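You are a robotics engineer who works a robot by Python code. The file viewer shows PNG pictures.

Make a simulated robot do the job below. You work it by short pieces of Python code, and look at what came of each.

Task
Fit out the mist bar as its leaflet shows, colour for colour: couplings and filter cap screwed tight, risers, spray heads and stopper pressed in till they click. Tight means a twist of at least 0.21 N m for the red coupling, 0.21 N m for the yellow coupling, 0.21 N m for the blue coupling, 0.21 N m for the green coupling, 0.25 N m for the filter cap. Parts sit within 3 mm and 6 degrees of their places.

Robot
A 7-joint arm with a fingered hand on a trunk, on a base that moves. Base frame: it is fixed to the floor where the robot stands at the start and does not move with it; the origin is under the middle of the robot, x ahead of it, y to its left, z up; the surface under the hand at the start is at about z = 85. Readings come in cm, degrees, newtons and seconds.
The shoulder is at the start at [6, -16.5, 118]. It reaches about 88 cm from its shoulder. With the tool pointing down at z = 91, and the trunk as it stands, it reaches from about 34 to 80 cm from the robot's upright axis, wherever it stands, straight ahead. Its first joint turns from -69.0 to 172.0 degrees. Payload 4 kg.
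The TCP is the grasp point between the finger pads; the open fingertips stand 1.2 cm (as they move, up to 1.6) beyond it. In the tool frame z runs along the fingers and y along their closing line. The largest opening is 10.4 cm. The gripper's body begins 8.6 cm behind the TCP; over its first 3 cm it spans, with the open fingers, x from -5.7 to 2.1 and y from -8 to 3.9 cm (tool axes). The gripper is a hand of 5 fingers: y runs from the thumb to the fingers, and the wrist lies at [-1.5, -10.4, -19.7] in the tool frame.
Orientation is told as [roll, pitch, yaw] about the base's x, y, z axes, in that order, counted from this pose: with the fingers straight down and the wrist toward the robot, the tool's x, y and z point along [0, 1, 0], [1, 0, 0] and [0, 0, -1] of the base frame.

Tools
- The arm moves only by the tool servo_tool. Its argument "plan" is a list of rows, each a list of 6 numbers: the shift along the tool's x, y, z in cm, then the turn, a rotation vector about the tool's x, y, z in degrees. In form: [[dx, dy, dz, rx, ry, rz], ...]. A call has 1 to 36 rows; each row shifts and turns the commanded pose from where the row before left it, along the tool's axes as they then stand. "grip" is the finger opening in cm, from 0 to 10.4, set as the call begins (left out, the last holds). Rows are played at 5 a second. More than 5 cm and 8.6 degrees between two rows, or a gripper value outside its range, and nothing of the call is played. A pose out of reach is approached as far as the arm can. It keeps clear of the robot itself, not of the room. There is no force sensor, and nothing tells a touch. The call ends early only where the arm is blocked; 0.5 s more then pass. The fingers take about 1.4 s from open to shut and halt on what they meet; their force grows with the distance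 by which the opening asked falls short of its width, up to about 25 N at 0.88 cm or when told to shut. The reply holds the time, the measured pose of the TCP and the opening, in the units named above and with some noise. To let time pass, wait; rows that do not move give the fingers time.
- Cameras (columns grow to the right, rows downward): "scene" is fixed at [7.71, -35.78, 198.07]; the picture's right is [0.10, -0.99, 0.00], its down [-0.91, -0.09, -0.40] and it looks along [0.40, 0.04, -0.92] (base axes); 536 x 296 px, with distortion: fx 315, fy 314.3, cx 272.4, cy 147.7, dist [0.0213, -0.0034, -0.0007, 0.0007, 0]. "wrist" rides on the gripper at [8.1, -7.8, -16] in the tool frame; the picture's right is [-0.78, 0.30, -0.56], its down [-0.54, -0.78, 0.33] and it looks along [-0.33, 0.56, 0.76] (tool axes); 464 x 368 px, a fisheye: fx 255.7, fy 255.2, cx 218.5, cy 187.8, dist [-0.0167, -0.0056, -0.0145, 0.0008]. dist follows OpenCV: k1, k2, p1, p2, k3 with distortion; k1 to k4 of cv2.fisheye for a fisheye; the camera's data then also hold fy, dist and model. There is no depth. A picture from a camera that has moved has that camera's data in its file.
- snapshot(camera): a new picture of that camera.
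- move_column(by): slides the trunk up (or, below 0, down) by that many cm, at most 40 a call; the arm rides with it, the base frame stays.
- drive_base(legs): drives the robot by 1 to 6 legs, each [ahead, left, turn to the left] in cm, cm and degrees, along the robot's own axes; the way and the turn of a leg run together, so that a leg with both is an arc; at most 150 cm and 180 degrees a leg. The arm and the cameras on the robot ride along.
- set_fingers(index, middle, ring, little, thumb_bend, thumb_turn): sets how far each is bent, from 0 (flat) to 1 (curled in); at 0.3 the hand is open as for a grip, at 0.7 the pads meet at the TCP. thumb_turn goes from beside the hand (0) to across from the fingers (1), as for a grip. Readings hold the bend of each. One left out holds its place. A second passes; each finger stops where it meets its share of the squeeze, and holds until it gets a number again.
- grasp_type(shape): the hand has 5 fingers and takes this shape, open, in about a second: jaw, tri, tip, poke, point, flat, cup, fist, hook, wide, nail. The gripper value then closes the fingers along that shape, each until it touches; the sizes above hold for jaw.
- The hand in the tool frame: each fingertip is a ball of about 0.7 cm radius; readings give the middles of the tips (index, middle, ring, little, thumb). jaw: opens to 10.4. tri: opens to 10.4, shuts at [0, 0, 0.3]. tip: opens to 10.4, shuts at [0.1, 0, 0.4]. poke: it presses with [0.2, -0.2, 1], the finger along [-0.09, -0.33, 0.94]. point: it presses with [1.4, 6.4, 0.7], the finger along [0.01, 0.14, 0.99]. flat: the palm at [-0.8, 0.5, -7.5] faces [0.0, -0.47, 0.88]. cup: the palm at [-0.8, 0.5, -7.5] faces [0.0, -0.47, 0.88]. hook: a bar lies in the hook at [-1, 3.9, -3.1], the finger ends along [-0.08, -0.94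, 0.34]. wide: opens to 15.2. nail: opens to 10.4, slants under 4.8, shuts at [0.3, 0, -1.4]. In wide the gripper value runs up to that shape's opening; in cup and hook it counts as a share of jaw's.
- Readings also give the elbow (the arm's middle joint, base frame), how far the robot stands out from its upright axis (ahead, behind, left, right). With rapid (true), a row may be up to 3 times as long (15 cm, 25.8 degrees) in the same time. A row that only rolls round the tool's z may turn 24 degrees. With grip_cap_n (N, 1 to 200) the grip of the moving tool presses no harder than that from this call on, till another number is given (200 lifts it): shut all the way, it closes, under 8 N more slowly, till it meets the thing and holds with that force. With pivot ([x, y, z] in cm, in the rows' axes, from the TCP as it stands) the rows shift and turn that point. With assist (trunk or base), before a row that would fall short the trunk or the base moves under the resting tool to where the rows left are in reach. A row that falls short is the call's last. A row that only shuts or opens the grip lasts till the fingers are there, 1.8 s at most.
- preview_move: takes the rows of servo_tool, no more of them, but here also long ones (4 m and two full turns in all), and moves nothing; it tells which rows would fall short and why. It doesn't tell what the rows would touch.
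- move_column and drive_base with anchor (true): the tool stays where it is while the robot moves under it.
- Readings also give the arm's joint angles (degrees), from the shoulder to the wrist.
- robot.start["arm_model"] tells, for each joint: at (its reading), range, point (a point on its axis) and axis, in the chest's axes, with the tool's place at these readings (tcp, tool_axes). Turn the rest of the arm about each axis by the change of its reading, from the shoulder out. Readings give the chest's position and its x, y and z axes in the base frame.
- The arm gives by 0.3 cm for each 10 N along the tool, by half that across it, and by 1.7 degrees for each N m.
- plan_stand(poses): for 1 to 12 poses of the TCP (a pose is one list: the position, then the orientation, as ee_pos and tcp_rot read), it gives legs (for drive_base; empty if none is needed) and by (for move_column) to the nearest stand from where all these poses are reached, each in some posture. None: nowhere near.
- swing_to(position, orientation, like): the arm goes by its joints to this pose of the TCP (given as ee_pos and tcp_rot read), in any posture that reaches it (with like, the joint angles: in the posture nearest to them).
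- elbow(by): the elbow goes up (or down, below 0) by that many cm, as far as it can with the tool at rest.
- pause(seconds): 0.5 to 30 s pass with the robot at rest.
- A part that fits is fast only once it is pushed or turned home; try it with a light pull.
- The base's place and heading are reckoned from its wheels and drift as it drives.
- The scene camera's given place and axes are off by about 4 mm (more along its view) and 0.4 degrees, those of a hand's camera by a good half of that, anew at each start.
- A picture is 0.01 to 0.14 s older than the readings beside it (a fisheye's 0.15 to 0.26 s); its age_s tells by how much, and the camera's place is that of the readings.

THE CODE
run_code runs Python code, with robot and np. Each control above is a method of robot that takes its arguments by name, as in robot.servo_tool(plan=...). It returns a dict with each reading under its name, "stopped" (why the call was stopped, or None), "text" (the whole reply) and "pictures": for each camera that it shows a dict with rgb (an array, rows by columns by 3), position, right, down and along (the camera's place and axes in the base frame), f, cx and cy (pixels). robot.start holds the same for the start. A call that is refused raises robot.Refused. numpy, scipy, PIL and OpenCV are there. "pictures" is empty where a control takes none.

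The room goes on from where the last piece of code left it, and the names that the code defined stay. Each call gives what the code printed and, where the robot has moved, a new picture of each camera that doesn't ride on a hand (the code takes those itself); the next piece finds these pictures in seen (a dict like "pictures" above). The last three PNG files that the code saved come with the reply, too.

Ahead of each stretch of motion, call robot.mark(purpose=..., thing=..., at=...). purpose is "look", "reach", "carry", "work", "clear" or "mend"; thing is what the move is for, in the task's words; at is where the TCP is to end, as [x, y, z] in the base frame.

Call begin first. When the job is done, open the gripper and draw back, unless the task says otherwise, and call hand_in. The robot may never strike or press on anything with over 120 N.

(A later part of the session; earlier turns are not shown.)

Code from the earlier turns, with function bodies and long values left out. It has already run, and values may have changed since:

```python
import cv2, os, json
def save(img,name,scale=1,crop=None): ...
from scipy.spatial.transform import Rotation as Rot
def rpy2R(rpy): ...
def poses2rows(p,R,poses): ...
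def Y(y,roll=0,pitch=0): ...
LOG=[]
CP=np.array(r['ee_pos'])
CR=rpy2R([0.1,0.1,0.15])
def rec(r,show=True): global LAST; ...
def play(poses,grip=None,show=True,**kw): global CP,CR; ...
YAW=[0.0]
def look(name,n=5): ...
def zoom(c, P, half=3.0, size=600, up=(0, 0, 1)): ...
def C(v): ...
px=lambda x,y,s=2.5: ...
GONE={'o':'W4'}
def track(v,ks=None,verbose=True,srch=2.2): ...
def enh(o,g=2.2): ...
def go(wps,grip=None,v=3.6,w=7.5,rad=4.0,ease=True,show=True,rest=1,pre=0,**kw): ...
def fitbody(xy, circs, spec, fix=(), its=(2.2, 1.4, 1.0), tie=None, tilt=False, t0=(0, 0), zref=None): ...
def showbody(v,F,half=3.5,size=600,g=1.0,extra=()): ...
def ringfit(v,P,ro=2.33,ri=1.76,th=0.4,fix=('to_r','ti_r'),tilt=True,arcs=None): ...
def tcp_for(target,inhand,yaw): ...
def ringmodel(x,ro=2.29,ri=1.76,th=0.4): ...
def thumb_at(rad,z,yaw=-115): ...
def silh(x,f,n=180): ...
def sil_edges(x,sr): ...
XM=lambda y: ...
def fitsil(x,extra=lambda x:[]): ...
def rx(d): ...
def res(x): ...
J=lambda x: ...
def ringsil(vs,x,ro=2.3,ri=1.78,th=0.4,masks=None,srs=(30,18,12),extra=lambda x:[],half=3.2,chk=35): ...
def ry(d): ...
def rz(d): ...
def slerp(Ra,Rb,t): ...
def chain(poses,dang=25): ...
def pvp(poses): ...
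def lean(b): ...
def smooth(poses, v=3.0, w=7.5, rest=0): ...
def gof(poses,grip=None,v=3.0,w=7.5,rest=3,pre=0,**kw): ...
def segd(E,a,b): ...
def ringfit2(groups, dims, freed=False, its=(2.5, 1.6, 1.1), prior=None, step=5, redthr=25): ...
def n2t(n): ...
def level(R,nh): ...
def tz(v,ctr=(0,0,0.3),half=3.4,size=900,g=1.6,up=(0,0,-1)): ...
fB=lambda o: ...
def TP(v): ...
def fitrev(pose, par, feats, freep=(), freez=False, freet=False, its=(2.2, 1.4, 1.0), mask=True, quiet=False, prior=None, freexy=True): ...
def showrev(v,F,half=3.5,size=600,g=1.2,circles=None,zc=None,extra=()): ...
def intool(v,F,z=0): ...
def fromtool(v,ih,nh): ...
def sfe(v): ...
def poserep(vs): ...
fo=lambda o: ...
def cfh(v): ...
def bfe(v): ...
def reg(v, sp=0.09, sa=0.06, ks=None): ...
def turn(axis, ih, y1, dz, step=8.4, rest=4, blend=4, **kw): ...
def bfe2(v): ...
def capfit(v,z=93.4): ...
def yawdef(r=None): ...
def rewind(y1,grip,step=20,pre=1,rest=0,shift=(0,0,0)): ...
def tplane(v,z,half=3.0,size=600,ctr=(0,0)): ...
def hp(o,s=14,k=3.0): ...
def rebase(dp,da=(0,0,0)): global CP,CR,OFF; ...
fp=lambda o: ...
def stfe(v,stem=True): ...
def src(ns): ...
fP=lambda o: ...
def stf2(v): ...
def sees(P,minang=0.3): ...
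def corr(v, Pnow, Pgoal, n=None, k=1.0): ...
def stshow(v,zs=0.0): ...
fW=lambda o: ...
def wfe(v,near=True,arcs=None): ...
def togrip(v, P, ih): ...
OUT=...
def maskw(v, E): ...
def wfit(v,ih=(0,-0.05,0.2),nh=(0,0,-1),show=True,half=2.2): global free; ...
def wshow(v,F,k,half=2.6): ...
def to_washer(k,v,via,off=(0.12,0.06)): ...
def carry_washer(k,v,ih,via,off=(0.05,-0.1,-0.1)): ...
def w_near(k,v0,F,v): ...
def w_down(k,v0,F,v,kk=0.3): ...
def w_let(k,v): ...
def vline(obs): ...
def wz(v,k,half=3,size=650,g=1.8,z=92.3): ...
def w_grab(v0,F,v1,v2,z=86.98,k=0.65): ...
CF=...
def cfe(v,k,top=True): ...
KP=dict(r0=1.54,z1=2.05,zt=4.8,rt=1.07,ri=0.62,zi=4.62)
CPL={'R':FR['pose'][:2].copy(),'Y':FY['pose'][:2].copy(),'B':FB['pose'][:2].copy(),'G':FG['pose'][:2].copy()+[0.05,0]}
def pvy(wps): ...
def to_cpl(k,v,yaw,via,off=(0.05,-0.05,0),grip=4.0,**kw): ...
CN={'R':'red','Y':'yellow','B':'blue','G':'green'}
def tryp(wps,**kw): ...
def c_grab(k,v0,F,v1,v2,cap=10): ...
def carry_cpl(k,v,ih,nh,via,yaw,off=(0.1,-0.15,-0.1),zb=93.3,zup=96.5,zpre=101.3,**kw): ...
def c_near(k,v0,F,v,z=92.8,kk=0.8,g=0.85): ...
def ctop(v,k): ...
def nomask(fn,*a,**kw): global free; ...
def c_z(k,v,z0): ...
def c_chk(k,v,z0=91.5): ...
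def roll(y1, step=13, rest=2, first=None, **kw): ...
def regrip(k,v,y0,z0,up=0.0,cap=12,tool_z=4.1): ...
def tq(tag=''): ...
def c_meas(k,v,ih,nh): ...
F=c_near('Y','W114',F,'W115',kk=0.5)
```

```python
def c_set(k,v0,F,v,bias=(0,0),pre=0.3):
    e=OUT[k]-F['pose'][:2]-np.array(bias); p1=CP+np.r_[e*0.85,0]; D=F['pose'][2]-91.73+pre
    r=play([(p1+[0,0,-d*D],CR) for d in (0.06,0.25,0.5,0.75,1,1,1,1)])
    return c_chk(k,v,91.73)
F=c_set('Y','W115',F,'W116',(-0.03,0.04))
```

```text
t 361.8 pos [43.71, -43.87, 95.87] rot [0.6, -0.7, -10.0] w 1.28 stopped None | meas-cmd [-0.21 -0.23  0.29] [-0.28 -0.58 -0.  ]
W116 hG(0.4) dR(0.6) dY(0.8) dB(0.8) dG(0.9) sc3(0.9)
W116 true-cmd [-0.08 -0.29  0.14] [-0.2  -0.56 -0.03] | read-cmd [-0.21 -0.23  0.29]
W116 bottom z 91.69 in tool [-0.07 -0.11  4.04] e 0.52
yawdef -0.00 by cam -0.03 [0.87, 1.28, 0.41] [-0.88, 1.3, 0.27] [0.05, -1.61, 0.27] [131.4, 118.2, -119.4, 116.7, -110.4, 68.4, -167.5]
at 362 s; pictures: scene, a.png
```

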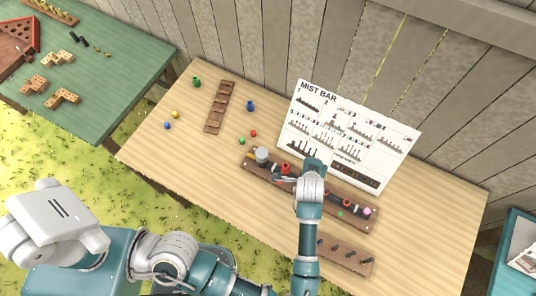

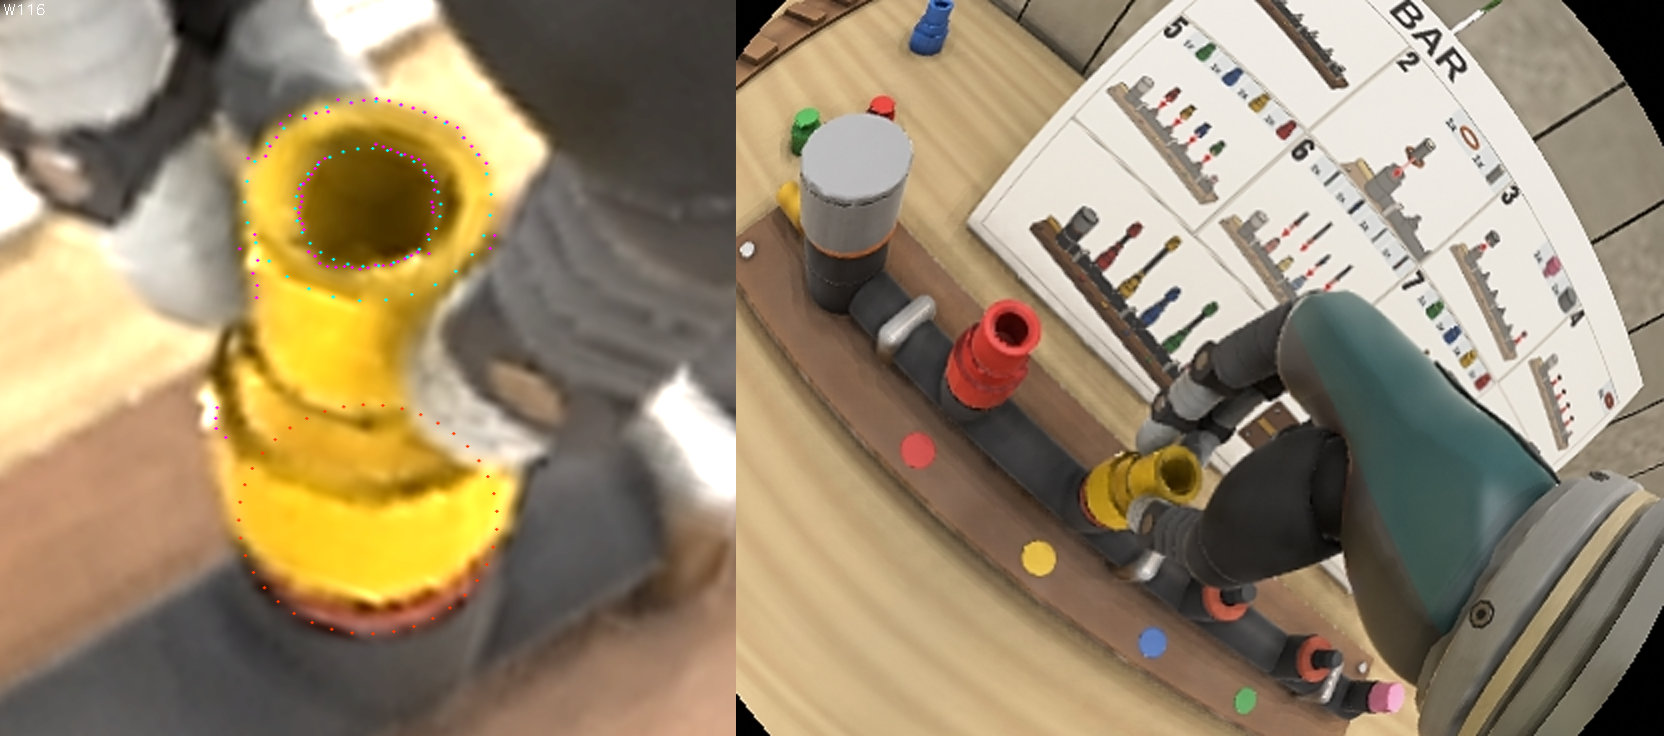

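```python
def stroke1(k,y1,off,dz=-0.1,step=13,**kw):
    y0=YAW[0]; p1=np.r_[OUT[k]-np.array(off),CP[2]+dz]; E0=CR@Y(y0).T; ps=[]; ys=y0-np.array([4,11,19,27.])
    for i,y in enumerate(ys):
        t=(i+1)/4; ps.append((CP+(p1-CP)*t,slerp(E0,np.eye(3),t)@Y(y)))
    n=int(np.ceil(abs(y1-ys[-1])/step+0.5)); wt=np.ones(n); wt[-1]=0.5
    ps+=[(p1,Y(ys[-1]+(y1-ys[-1])*u)) for u in np.cumsum(wt)/wt.sum()]; ps+=[ps[-1]]*2
    t=robot.preview_move(plan=poses2rows(CP,CR,ps))['text']
    if not t.startswith('every row is in reach'): raise RuntimeError(t)
    r=play(ps,**kw); YAW[0]=y1; return r
robot.mark(purpose='work',thing='yellow coupling',at=[43.77,-43.94,95.2])
r=stroke1('Y',-348,(-0.05,-0.22),grip_cap_n=10)
F=c_chk('Y','W117',91.55)
```

```text
t 368.1 pos [43.54, -43.83, 95.62] rot [0.2, -0.6, 12.0] w 1.35 stopped None | meas-cmd [-0.28 -0.11  0.14] [ 0.32 -0.55  0.  ]
W117 cBh(2.9) dR(2.0) dY(2.0) dB(2.2)
W117 true-cmd [-0.07 -0.21  0.12] [ 0.24 -0.62  0.25] | read-cmd [-0.28 -0.11  0.14]
W117 bottom z 91.50 in tool [-0.02 -0.03  4.1 ] e 0.55
yawdef 0.00 by cam 0.25 [0.95, 1.1, 0.41] [-0.87, 1.27, 0.46] [-0.1, -1.62, 0.35] [113.2, 113.0, -108.9, 108.8, -87.1, 59.0, 162.6]
at 368 s; pictures: scene, a.png
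```

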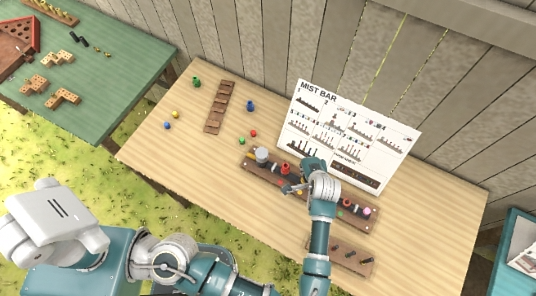

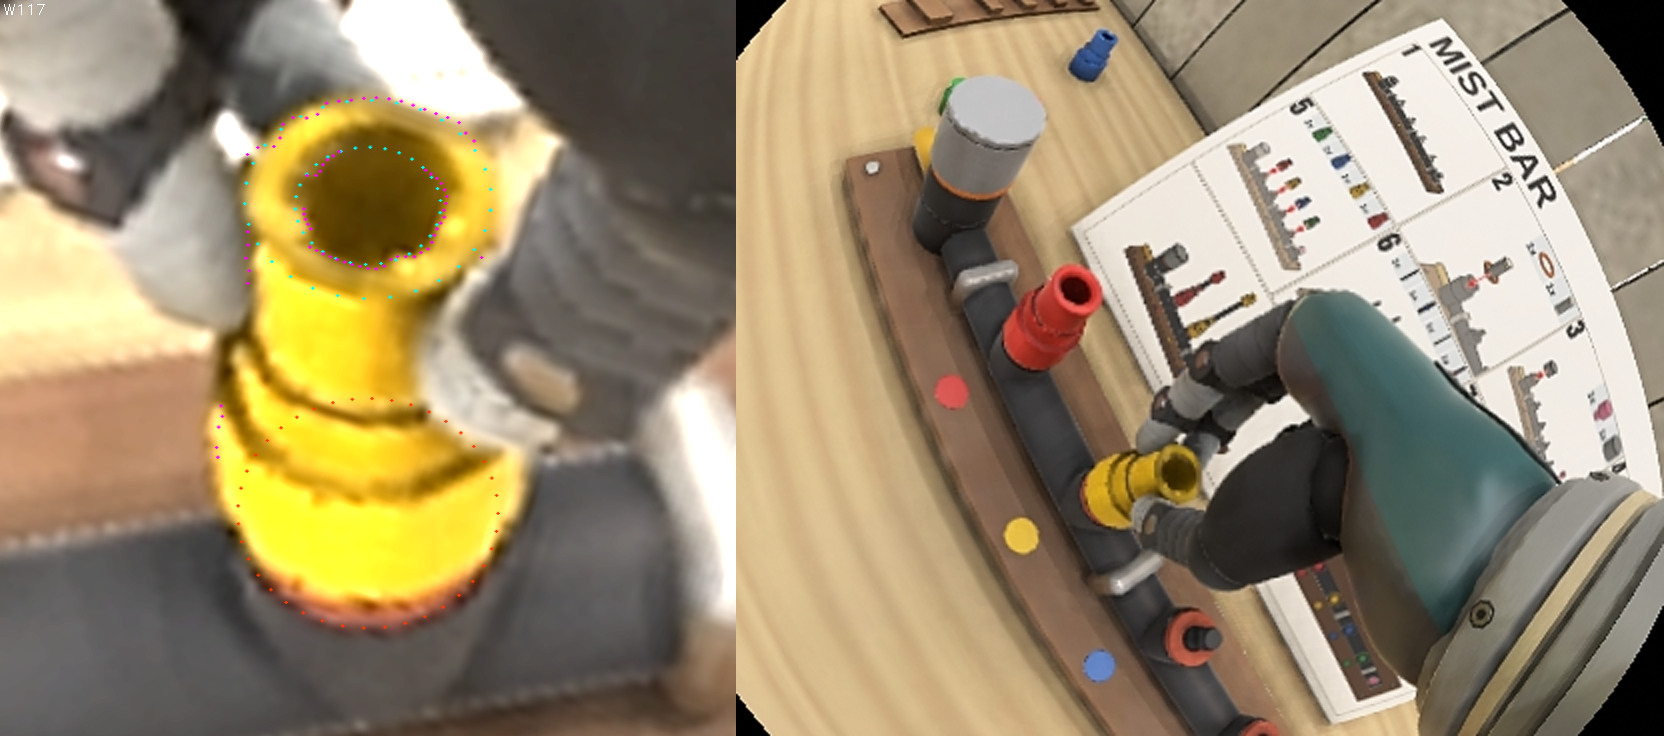

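```python
F=regrip('Y','W118',-11,91.5,up=0.12,cap=10)
r=roll(-353,step=13,rest=3,first=(0,0,-0.15))
F=c_chk('Y','W119',91.3); tq()
```

```text
t 373.5 pos [43.55, -44.08, 95.63] rot [0.0, -0.3, -10.9] w 3.31 stopped None | meas-cmd [-0.27 -0.36  0.03] [-0.06 -0.29  0.1 ]
W118 hG(0.2) dR(1.1) dY(1.7) dB(2.0) dG(2.2)
W118 true-cmd [ 0.01 -0.19 -0.04] [-0.01 -0.31  0.23] | read-cmd [-0.27 -0.36  0.03]
W118 bottom z 91.54 in tool [-0.05 -0.07  4.02] e 0.29
shift [-0.09 -0.02  0.06]
t 374.5 pos [43.63, -44.0, 95.6] rot [0.0, -0.3, -10.9] w 1.58 stopped None | meas-cmd [-0.1  -0.26 -0.06] [-0.06 -0.29  0.1 ]
t 380.8 pos [43.74, -44.04, 95.57] rot [-0.3, -0.3, 7.0] w 1.38 stopped None | meas-cmd [ 0.01 -0.3   0.06] [-0.26 -0.33 -0.  ]
W119 sc2(0.6) cBh(0.7) dR(0.8) dY(0.4) dB(0.1)
W119 true-cmd [ 0.08 -0.24 -0.03] [-0.23 -0.39  0.09] | read-cmd [ 0.01 -0.3   0.06]
W119 bottom z 91.41 in tool [ 0.06 -0.05  4.08] e 0.32
yawdef -0.00 by cam 0.09 [0.85, 1.23, 0.41] [-0.9, 1.38, 0.41] [0.06, -1.62, 0.32] [112.1, 113.5, -108.4, 111.0, -91.9, 58.0, 170.2]
 yaw -353 def -0.00 cam 0.11 tool off [-0.3  -0.02 -0.06] w 1.38 [[0.85, 1.23, 0.41], [-0.9, 1.38, 0.41], [0.06, -1.62, 0.32]]
at 381 s; pictures: scene, a.png
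```

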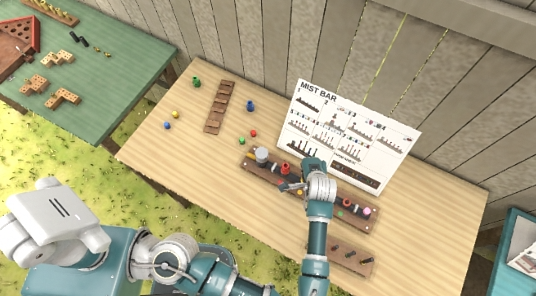

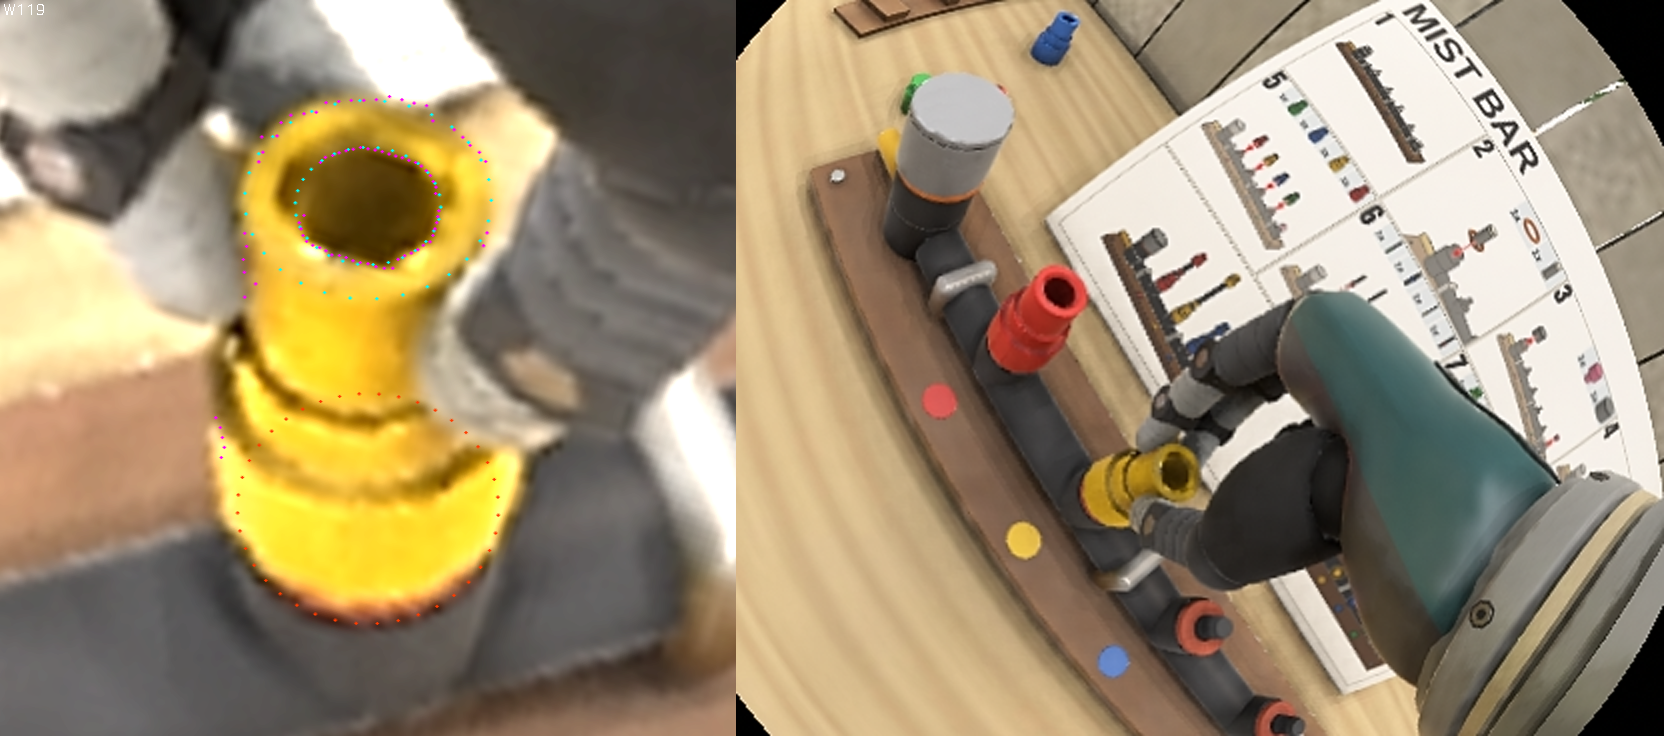

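```python
F=regrip('Y','W120',-11,91.38,up=0.0,cap=10)
r=roll(-351,step=13,rest=3,first=(0,0,-0.15))
F=c_chk('Y','W121',91.22); tq()
```

```text
t 386.2 pos [43.44, -43.99, 95.64] rot [-0.3, -0.4, -11.0] w 3.31 stopped None | meas-cmd [-0.29 -0.25  0.13] [-0.37 -0.34 -0.  ]
W120 hG(0.6) dR(0.5) dY(0.4) dB(0.4) dG(0.4) sc3(1.0)
W120 true-cmd [-0.13 -0.31  0.02] [-0.39 -0.32  0.01] | read-cmd [-0.29 -0.25  0.13]
W120 bottom z 91.37 in tool [0.16 0.12 4.16] e 0.43
shift [ 0.09  0.11 -0.05]
t 387.3 pos [43.52, -43.84, 95.55] rot [-0.3, -0.4, -11.1] w 1.43 stopped None | meas-cmd [-0.29 -0.21  0.08] [-0.37 -0.34 -0.1 ]
t 394.0 pos [43.62, -43.73, 95.43] rot [0.0, -0.3, 9.4] w 1.42 stopped None | meas-cmd [-0.19 -0.1   0.11] [ 0.05 -0.3   0.4 ]
W121 sc2(0.8) cBh(0.2) dR(0.9) dY(1.3) dB(1.1)
W121 true-cmd [-0.14 -0.17 -0.02] [ 0.12 -0.19  0.43] | read-cmd [-0.19 -0.1   0.11]
W121 bottom z 91.24 in tool [-0.17  0.06  4.07] e 0.45
yawdef 0.40 by cam 0.43 [0.92, 1.23, 0.41] [-0.86, 1.54, 0.3] [0.04, -1.41, 0.26] [114.6, 113.7, -110.0, 110.3, -90.4, 59.4, 166.8]
 yaw -351 def 0.40 cam 0.39 tool off [-0.07 -0.21 -0.11] w 1.42 [[0.92, 1.23, 0.41], [-0.86, 1.54, 0.3], [0.04, -1.41, 0.26]]
at 394 s; pictures: scene, a.png
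```

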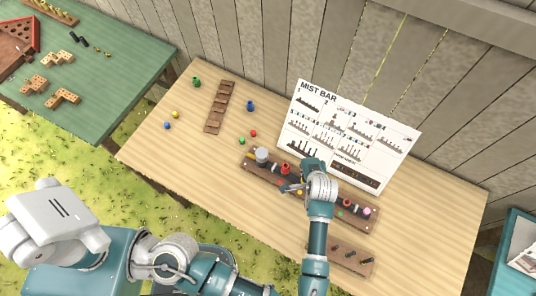

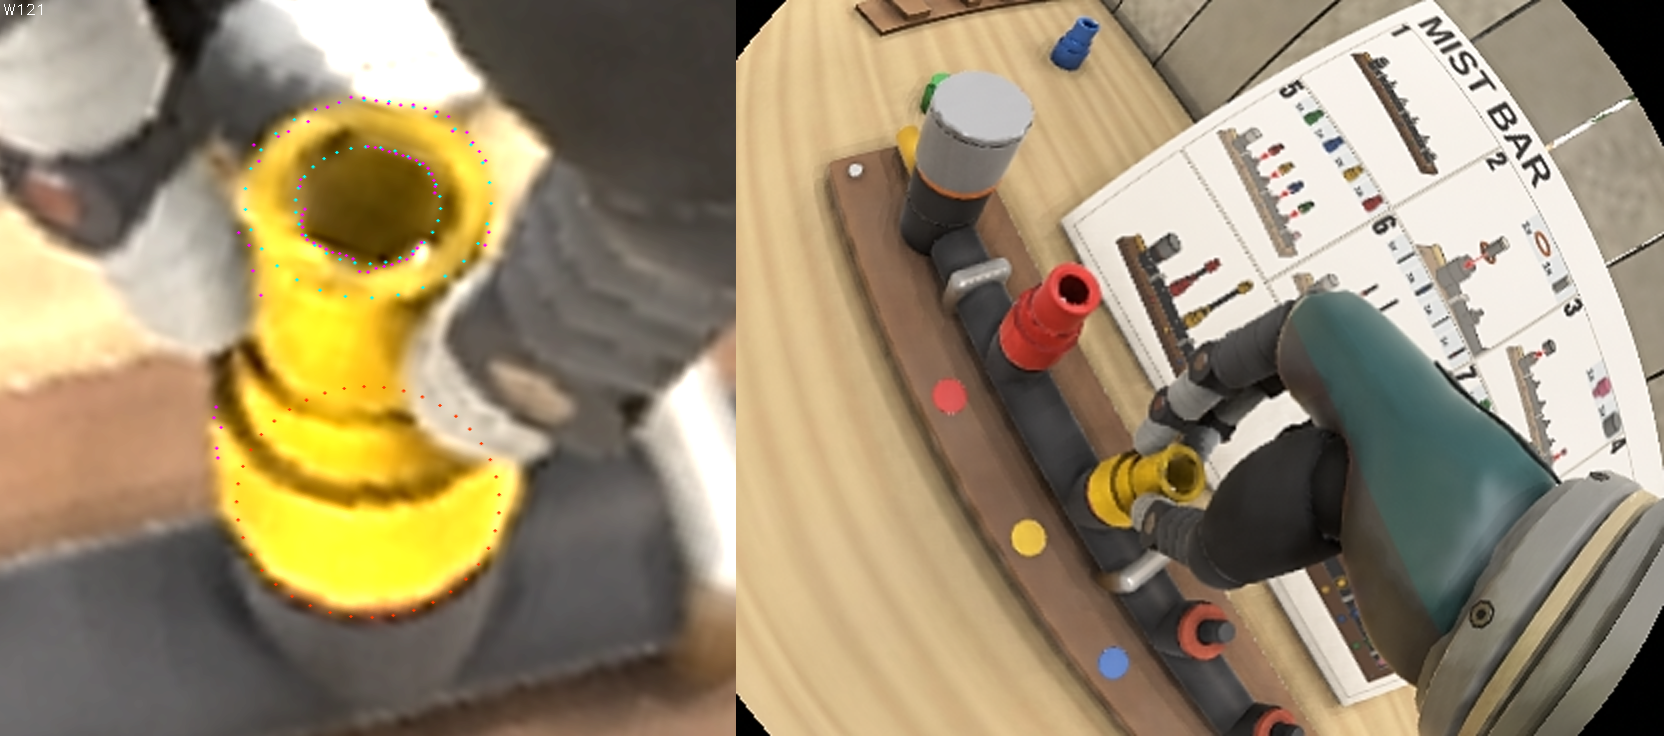

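```python
def lowgrip(k,v,y0):
    rewind(y0,4.4,step=22,pre=2,rest=0)
    r=gof([(CP+[0,0,-2.78],CR)],v=1.1,rest=3)
    c=look(v,4); track(v,srch=3); reg(v); poserep([v]); F=c_z(k,v,91.2); ih=intool(v,F,0)[0]
    save(np.hstack([showrev(v,F,4.2,736,1.5,zc=2,extra=[(np.r_[OUT[k],90.6],1.42)]),cv2.resize(c['rgb'],None,fx=2,fy=2,interpolation=cv2.INTER_CUBIC)]),'a.png')
    if np.abs(ih[:2]).max()>0.4 or abs(ih[2]-1.36)>0.35: print('not gripped'); return False
    d=CR@np.array([ih[0],ih[1]-0.04,ih[2]-1.36])*0.75
    r=play([(CP+d,CR)]*3,grip=0,grip_cap_n=16,show=False); tq('grip'); return True
def tighten(first=60,ymin=-205):
    a=first; base=yawdef()
    while YAW[0]-a>=ymin:
        roll(YAW[0]-a,step=12 if a>20 else 8,rest=1,show=False); d=tq(); tx=LAST['fingertips'][4][0]
        if tx<-0.48: return True
        a=30 if tx>-0.2 else 16
    return False
if lowgrip('Y','W122',-12): print(tighten())
```

```text
t 399.4 pos [43.57, -43.79, 95.37] rot [-0.1, -0.2, -11.6] w 4.34 stopped None | meas-cmd [-0.24 -0.16  0.05] [-0.14 -0.18  0.4 ]
t 400.9 pos [43.5, -44.01, 92.64] rot [0.2, -0.1, -11.8] w 4.34 stopped None | meas-cmd [-0.31 -0.38  0.1 ] [ 0.18 -0.14  0.2 ]
W122 dR(0.7) dY(0.7) dB(0.4) dG(0.4)
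W122 true-cmd [-0.11 -0.23 -0.05] [ 0.04 -0.28  0.24] | read-cmd [-0.31 -0.38  0.1 ]
W122 bottom z 91.17 in tool [-0.07  0.07  1.32] e 0.42
grip yaw -12 def 0.20 cam 0.31 tool off [-0.08 -0.18 -0.02] w 2.32 [[0.92, 1.7, 0.37], [-0.91, 1.93, 0.25], [0.04, -2.06, 0.29]]
 yaw -72 def 0.00 cam 0.00 tool off [-0.14  0.18  0.04] w 2.3 [[0.92, 1.7, 0.37], [-0.91, 1.93, 0.25], [0.0, -1.99, 0.32]]
 yaw -102 def 0.10 cam 0.11 tool off [-0.1   0.42  0.04] w 2.28 [[0.85, 1.7, 0.59], [-0.91, 1.93, 0.25], [-0.09, -2.01, 0.21]]
 yaw -132 def 0.40 cam 0.42 tool off [0.17 0.37 0.09] w 2.24 [[1.0, 1.72, 0.37], [-0.83, 1.9, 0.42], [-0.25, -2.01, 0.15]]
 yaw -148 def 0.30 cam 0.28 tool off [0.19 0.32 0.13] w 2.15 [[0.99, 1.7, 0.47], [-0.93, 1.88, 0.28], [-0.31, -2.07, 0.22]]
 yaw -164 def 0.60 cam 0.62 tool off [0.57 0.34 0.04] w 2.12 [[1.05, 1.4, 0.34], [-0.73, 1.94, 0.48], [-0.07, -1.97, 0.39]]
 yaw -194 def 1.00 cam 0.94 tool off [0.66 0.03 0.05] w 2.0 [[1.03, 1.47, 0.34], [-0.88, 1.9, 0.38], [-0.48, -1.98, 0.19]]
False
at 411 s; pictures: scene, a.png
```

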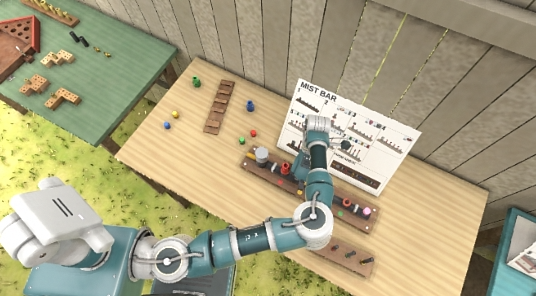

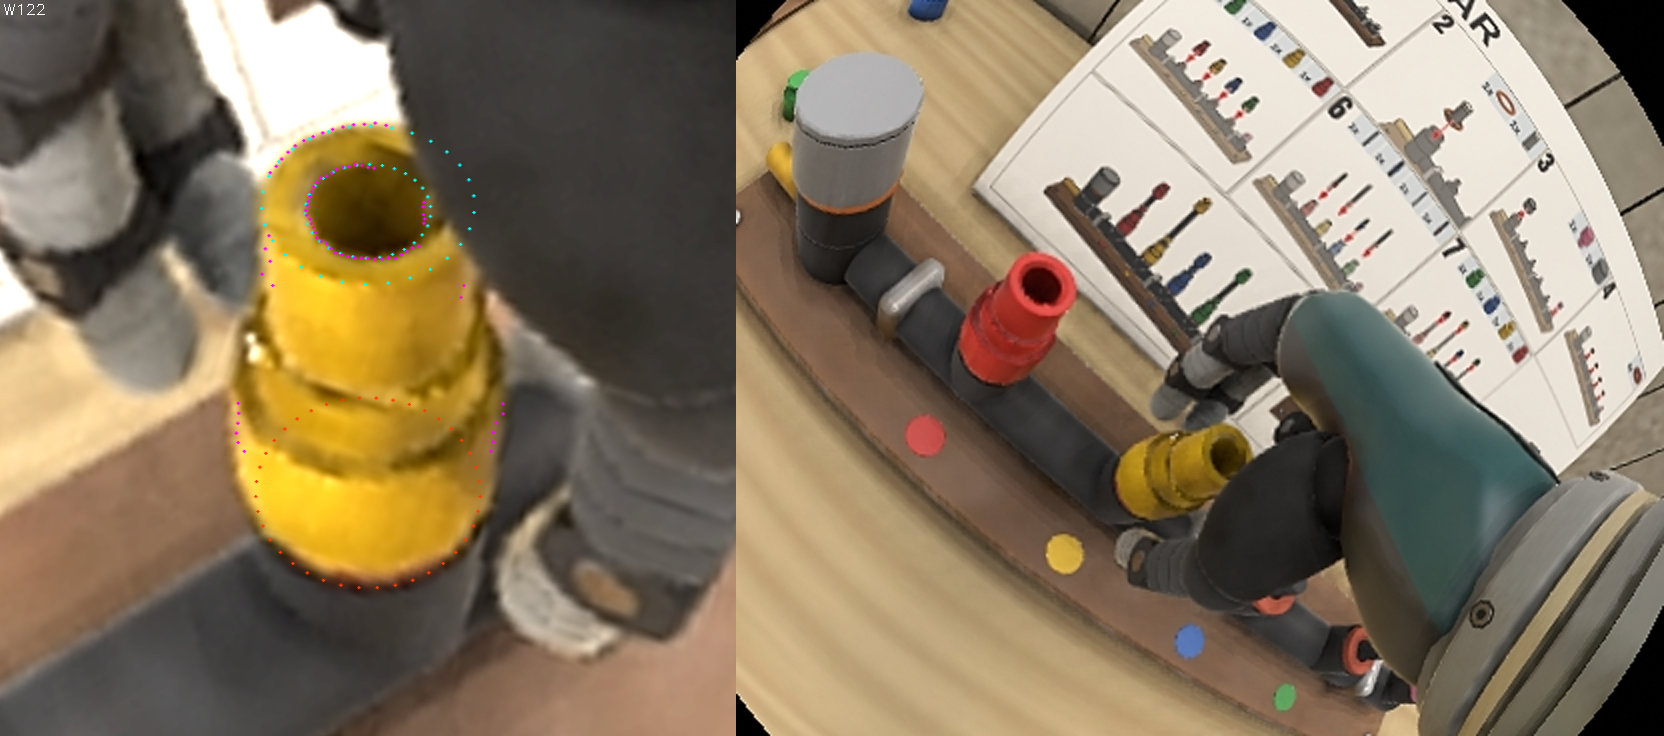

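```python
def c_let(k,v):
    robot.mark(purpose='clear',thing=CN[k]+' coupling',at=[float(OUT[k][0]),float(OUT[k][1]),99])
    r=play([(CP.copy(),CR)]*4,grip=4.2,show=False); tq('open'); c=look(v,3); track(v,srch=3); reg(v); poserep([v]); F=c_z(k,v,91.15)
    save(np.hstack([showrev(v,F,4.2,736,1.5,zc=2,extra=[(np.r_[OUT[k],90.6],1.42)]),cv2.resize(c['rgb'],None,fx=2,fy=2,interpolation=cv2.INTER_CUBIC)]),'a.png')
c_let('Y','W123')
```

```text
open yaw -194 def 0.40 cam 0.26 tool off [0.31 0.02 0.02] w 4.35 [[0.92, 2.81, 0.44], [-0.87, 2.8, 0.35], [-0.1, -2.91, 0.23]]
W123 sc1(0.9) dG(0.9) sc4(0.6)
W123 true-cmd [ 0.08 -0.19 -0.1 ] [-0.27 -0.2   0.3 ] | read-cmd [-0.1  -0.3  -0.02]
W123 bottom z 91.13 in tool [0.09 0.13 1.34] e 0.42
at 412 s; pictures: scene, a.png
```

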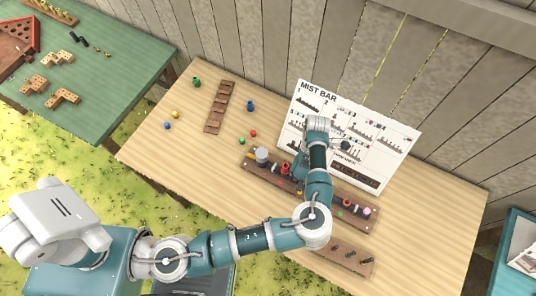

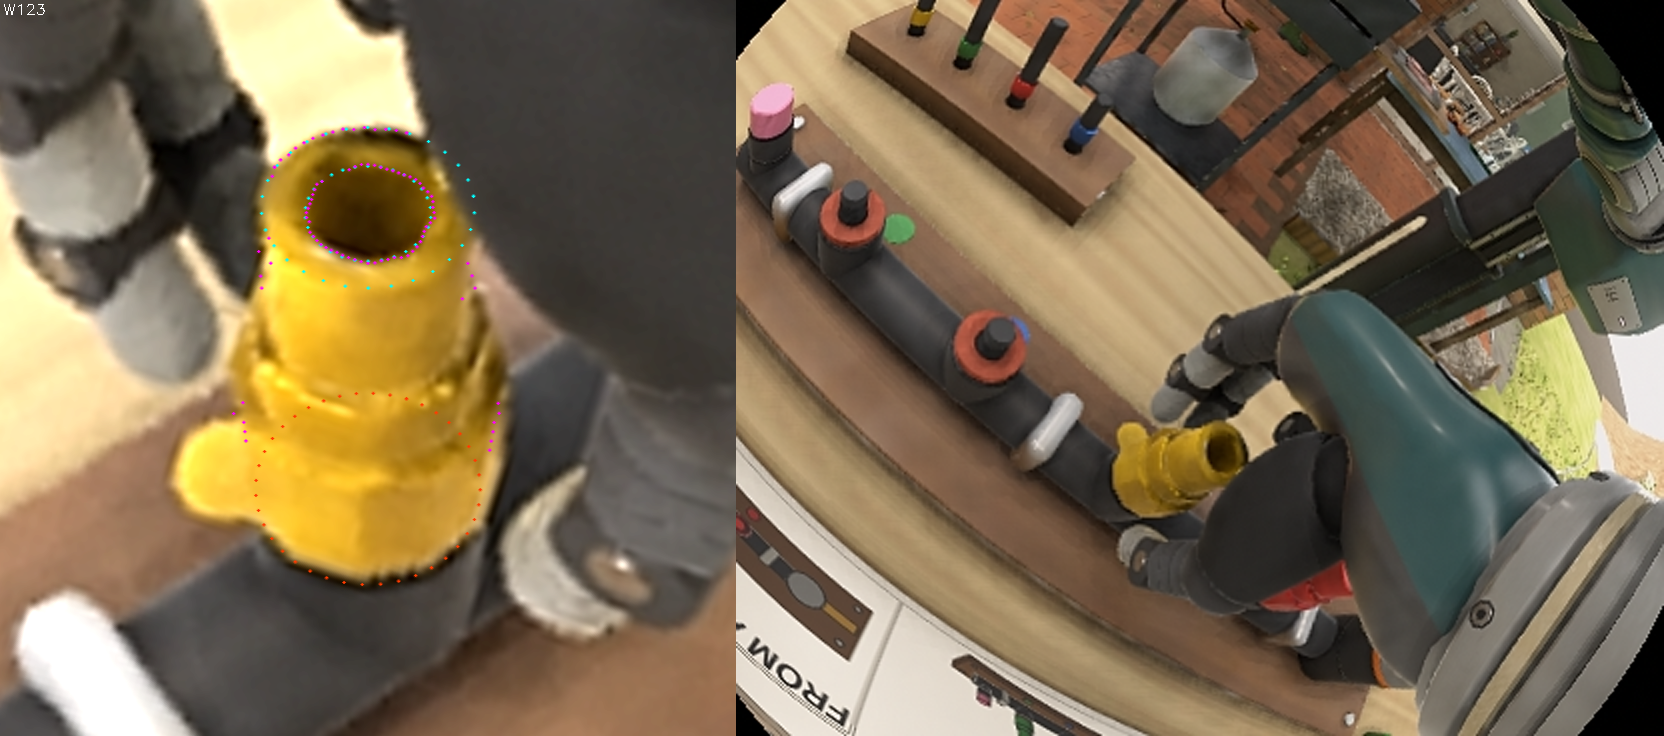

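```python
def dtool(L):
    r_=L['r']; return np.r_[L['CR'].T@(np.array(r_['ee_pos'])-L['CP']),L['CR'].T@np.degrees(Rot.from_matrix(rpy2R(r_['tcp_rot'])@L['CR'].T).as_rotvec())]
for i,L in enumerate(LOG):
    t=L['r']['t']
    if 141<t<146 or 341<t<348 or t>401 or 163<t<168: print(round(t,1),L['r']['width'],np.round(dtool(L),2),L['r']['joint angles'])
```

```text
141.1 3.8 [ 0.16 -0.17  0.35 -0.2   0.2   0.1 ] [112.4, 72.4, -120.6, 127.5, -124.1, 94.6, -64.3]
143.6 3.37 [-0.61 -0.03  0.3  -0.4  -0.1  -1.4 ] [108.3, 57.3, -118.7, 107.9, -93.4, 111.0, -14.4]
145.4 6.67 [-0.   -0.11  0.4  -0.   -0.3  -0.2 ] [108.4, 57.2, -118.4, 106.7, -92.7, 111.0, -14.2]
163.8 1.28 [-0.05  0.02 -0.22 -0.08  0.05  0.2 ] [126.3, 120.9, -114.0, 95.2, -131.1, 69.1, -140.7]
164.7 1.29 [-0.03  0.04 -0.52 -0.28  0.15  0.2 ] [128.1, 121.2, -115.1, 94.8, -131.8, 69.1, -141.2]
165.3 1.27 [-0.05  0.04  0.03  0.02  0.05 -0.  ] [127.7, 121.2, -114.6, 94.9, -131.5, 69.5, -141.4]
167.2 1.39 [-0.04  0.22  0.25  0.22  0.05  0.09] [127.4, 121.1, -114.1, 95.0, -131.3, 69.8, -141.4]
341.5 2.51 [-0.31 -0.08 -0.05 -0.1  -0.1   0.4 ] [115.8, 106.2, -121.7, 125.5, -124.7, 60.0, -136.0]
342.9 2.29 [-0.09 -0.08  0.05 -0.4  -0.2   0.1 ] [114.8, 102.3, -121.9, 128.2, -132.3, 69.1, -115.2]
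344.1 2.14 [-0.07 -0.05  0.02 -0.1   0.3  -0.5 ] [113.8, 97.7, -122.4, 128.9, -135.1, 77.6, -98.0]
345.1 2.14 [ 0.01  0.09 -0.04 -0.2   0.4  -0.6 ] [113.2, 94.8, -122.5, 128.8, -135.1, 82.2, -89.8]
347.1 4.33 [-0.19 -0.03 -0.12 -0.1   0.1   0.5 ] [113.1, 94.5, -122.5, 128.5, -134.9, 82.9, -89.0]
402.8 2.32 [-0.08 -0.18 -0.02 -0.1   0.3  -0.2 ] [114.6, 115.1, -115.8, 116.8, -112.1, 56.1, -160.8]
404.7 2.3 [-0.14  0.18  0.04 -0.4   0.2  -0.  ] [114.0, 99.6, -121.5, 122.7, -134.9, 90.4, -81.9]
406.2 2.28 [-0.1   0.42  0.04 -0.2   0.4  -0.1 ] [111.5, 88.2, -121.3, 115.0, -123.0, 104.2, -52.2]
407.4 2.24 [ 0.17  0.37  0.09  0.    0.1  -0.4 ] [107.7, 80.3, -118.8, 103.3, -106.7, 111.5, -27.4]
408.6 2.15 [ 0.19  0.32  0.13 -0.3   0.1  -0.3 ] [105.5, 77.6, -117.1, 96.4, -97.8, 113.9, -15.2]
409.6 2.12 [ 0.57  0.34  0.04 -0.4   0.3  -0.6 ] [103.5, 75.8, -115.4, 89.7, -89.7, 115.0, -3.8]
410.7 2.0 [ 0.66  0.03  0.05  0.01  0.6  -1.  ] [104.1, 74.9, -117.0, 79.1, -74.2, 113.3, 17.2]
412.4 4.35 [ 0.31  0.02  0.02  0.1   0.1  -0.4 ] [104.1, 75.0, -116.9, 78.9, -73.6, 112.9, 17.4]
at 412 s; pictures: none, as the robot has not moved
```

```python
rebase((0,0,0),(0,0,0.2)); YAW[0]+=0.2
k='B'; w=CPL[k]=np.array([74.66,-19.95]); s=CP.copy(); robot.mark(purpose='reach',thing='blue coupling',at=[74.66,-19.95,89.2])
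wps=[((s[0],s[1],100.0),YAW[0]+8),((55,-27,101.5),-122),((73.2,-20.2,97.5),-62),((w[0]+0.05,w[1]+0.15,91.8),-55)]
r=go(wps,grip=4.0,rest=3,v=4.2,w=8.3,rad=3.0)
v='W124'; c=look(v); track(v,srch=3); reg(v); poserep([v])
F=fitrev(np.r_[w,85,0,0],KP,cfe(v,k),its=(4,2.5,1.5,1)); print(intool(v,F,3.85),r['fingertips'],r['joint angles'])
save(np.hstack([showrev(v,F,4.0,736,1.4),cv2.resize(c['rgb'],None,fx=2,fy=2,interpolation=cv2.INTER_CUBIC)]),'a.png')
```

```text
t 417.1 pos [74.58, -20.0, 91.87] rot [-0.1, 0.1, -54.9] w 4.12 stopped None | meas-cmd [-0.13 -0.2   0.07] [0.02 0.14 0.1 ]
W124 sc1(0.8) hR(1.0)
W124 true-cmd [-0.08 -0.25 -0.02] [-0.04  0.14  0.06] | read-cmd [-0.13 -0.2   0.07]
pose [ 74.656 -19.964  85.   ] [0. 0.] sd [0.01 0.01 0.   0.   0.  ] {} e 0.32 n 94
(array([ 0.08304377, -0.05183624,  2.9325722 ]), array([-2.35483097e-03, -8.55431486e-04, -9.99996861e-01])) [[0.83, 2.71, 0.44], [-0.92, 2.66, 0.4], [-2.48, -0.68, -5.47], [-3.62, -0.75, -6.09], [-0.02, -2.8, 0.26]] [103.8, 31.0, -125.6, 73.6, -108.7, 71.8, -75.9]
at 417 s; pictures: scene, a.png
```

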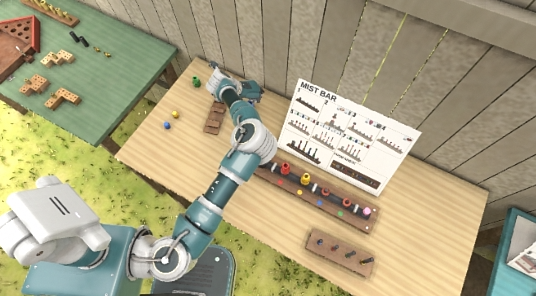

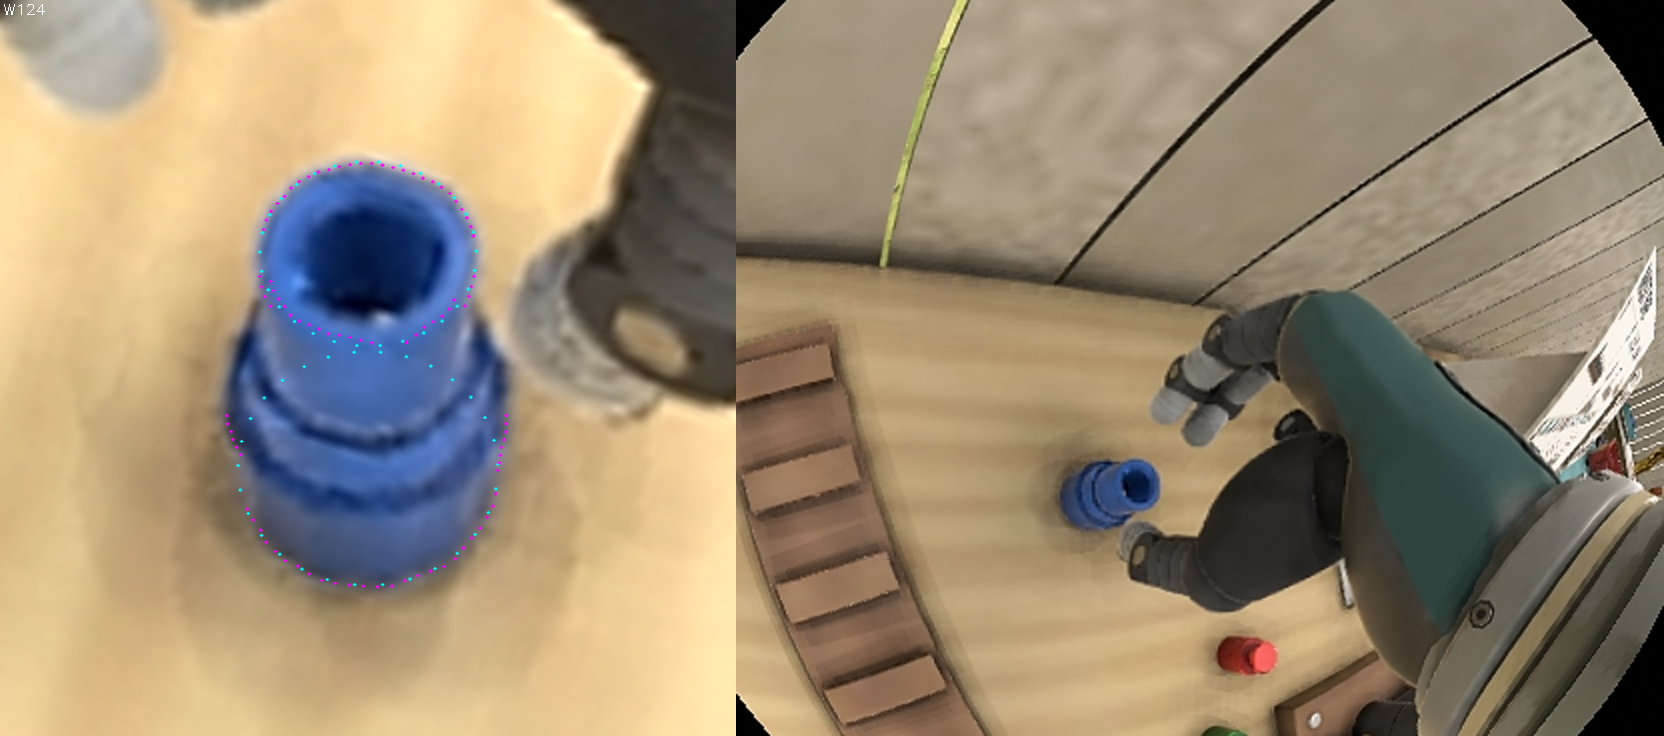

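```python
GONE['cBh']='W124'
F=c_grab('B','W124',F,'W125','W126')
```

```text
t 418.3 pos [74.55, -19.93, 89.27] rot [-0.1, 0.0, -55.1] w 4.12 stopped None | meas-cmd [-0.17 -0.23  0.04] [-0.06  0.08 -0.1 ]
W125 hR(0.2)
pose [ 74.635 -19.911  85.   ] [0. 0.] sd [0.01 0.01 0.   0.   0.  ] {} e 0.37 n 88
[ 0.04042975 -0.02820243  0.32788026]
t 420.8 pos [74.57, -19.79, 89.29] rot [-0.1, 0.0, -55.1] w 1.50 stopped None | meas-cmd [-0.16 -0.12  0.06] [-0.06  0.08 -0.1 ]
W126 hR(1.3)
pose [ 74.424 -19.541  85.   ] [2.5 1. ] sd [0.02 0.02 0.   0.35 0.43] {} e 0.26 n 47
(array([ 0.0450206 , -0.325196  ,  4.15038608]), array([-0.01197143,  0.04626991, -0.99885724])) [-0.0010694  -0.14705685  0.30478572] [[0.88, 0.99, 0.39], [-0.91, 1.12, 0.37], [-2.52, -0.75, -6.24], [-3.64, -0.89, -6.8], [-0.03, -2.0, 0.32]]
at 421 s; pictures: scene, a.png
```

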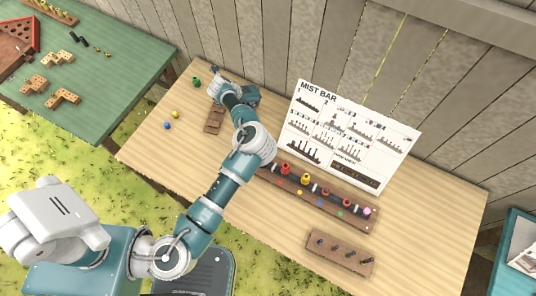

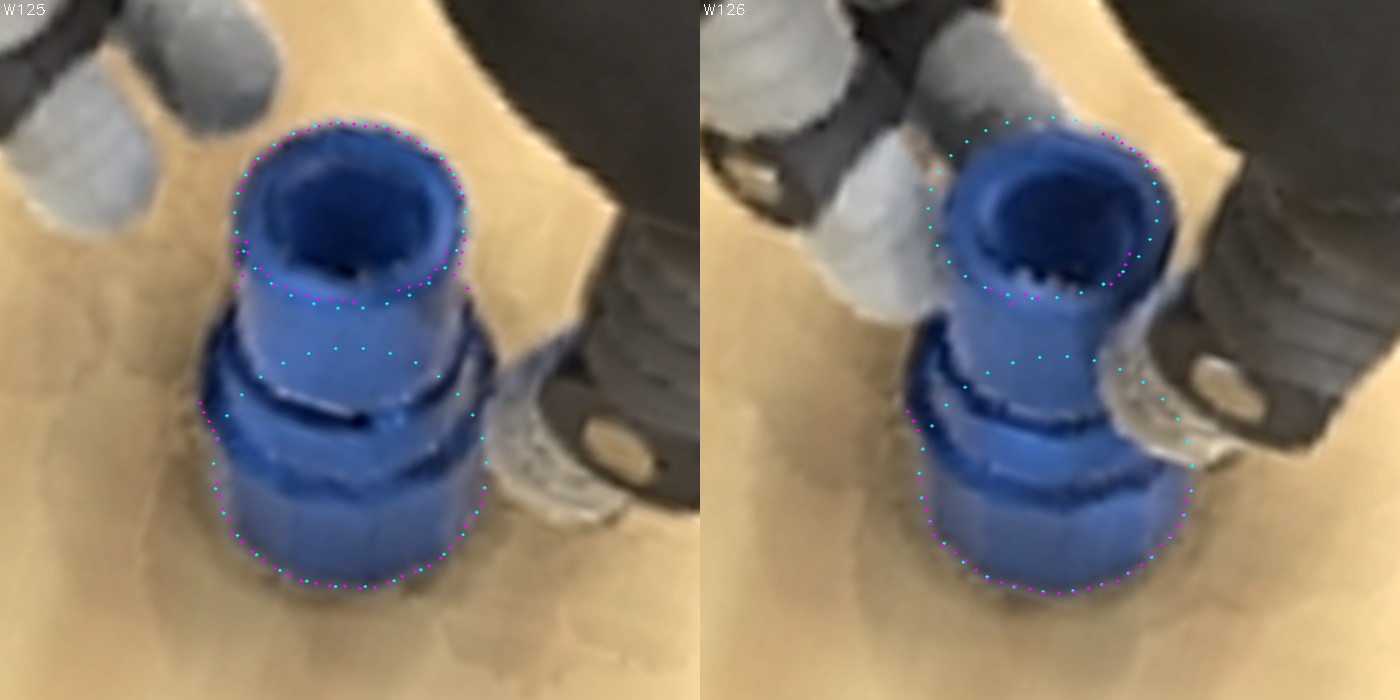

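```python
F=carry_cpl('B','W127',(0.04,-0.33,4.15),(0,0.0,-1),[((56,-26,102.3),-42)],-25,off=(0.0,-0.22,-0.05),zpre=102.3,zup=98)
```

```text
t 425.8 pos [40.62, -51.41, 97.69] rot [-0.3, -0.2, -25.4] w 1.31 stopped None | meas-cmd [-0.33 -0.13  0.19] [-0.36 -0.05 -0.4 ]
W127 dR(0.9) dY(0.7) dB(0.6) dG(0.3) sc4(0.6)
W127 true-cmd [-0.13 -0.22 -0.03] [-0.19 -0.09 -0.35] | read-cmd [-0.33 -0.13  0.19]
[[0.88, 0.99, 0.39], [-0.78, 1.06, 0.36], [-2.5, -0.39, -6.57], [-3.66, -0.58, -7.07], [-0.01, -1.93, 0.32]] [130.8, 120.4, -111.9, 111.1, -115.0, 74.4, -162.9] [100.0, 0.0]
pose [ 40.54  -51.254  93.318] [ 0.7 -0. ] sd [0.01 0.01 0.   0.2  0.19] {} e 0.21 n 149
(array([ 0.11272942, -0.37020971,  4.14971815]), array([-0.01407679,  0.00816471, -0.99986758])) [ 0.05853377 -0.33877559  0.30022796] off [-0.13  0.07]
at 426 s; pictures: scene, a.png
```

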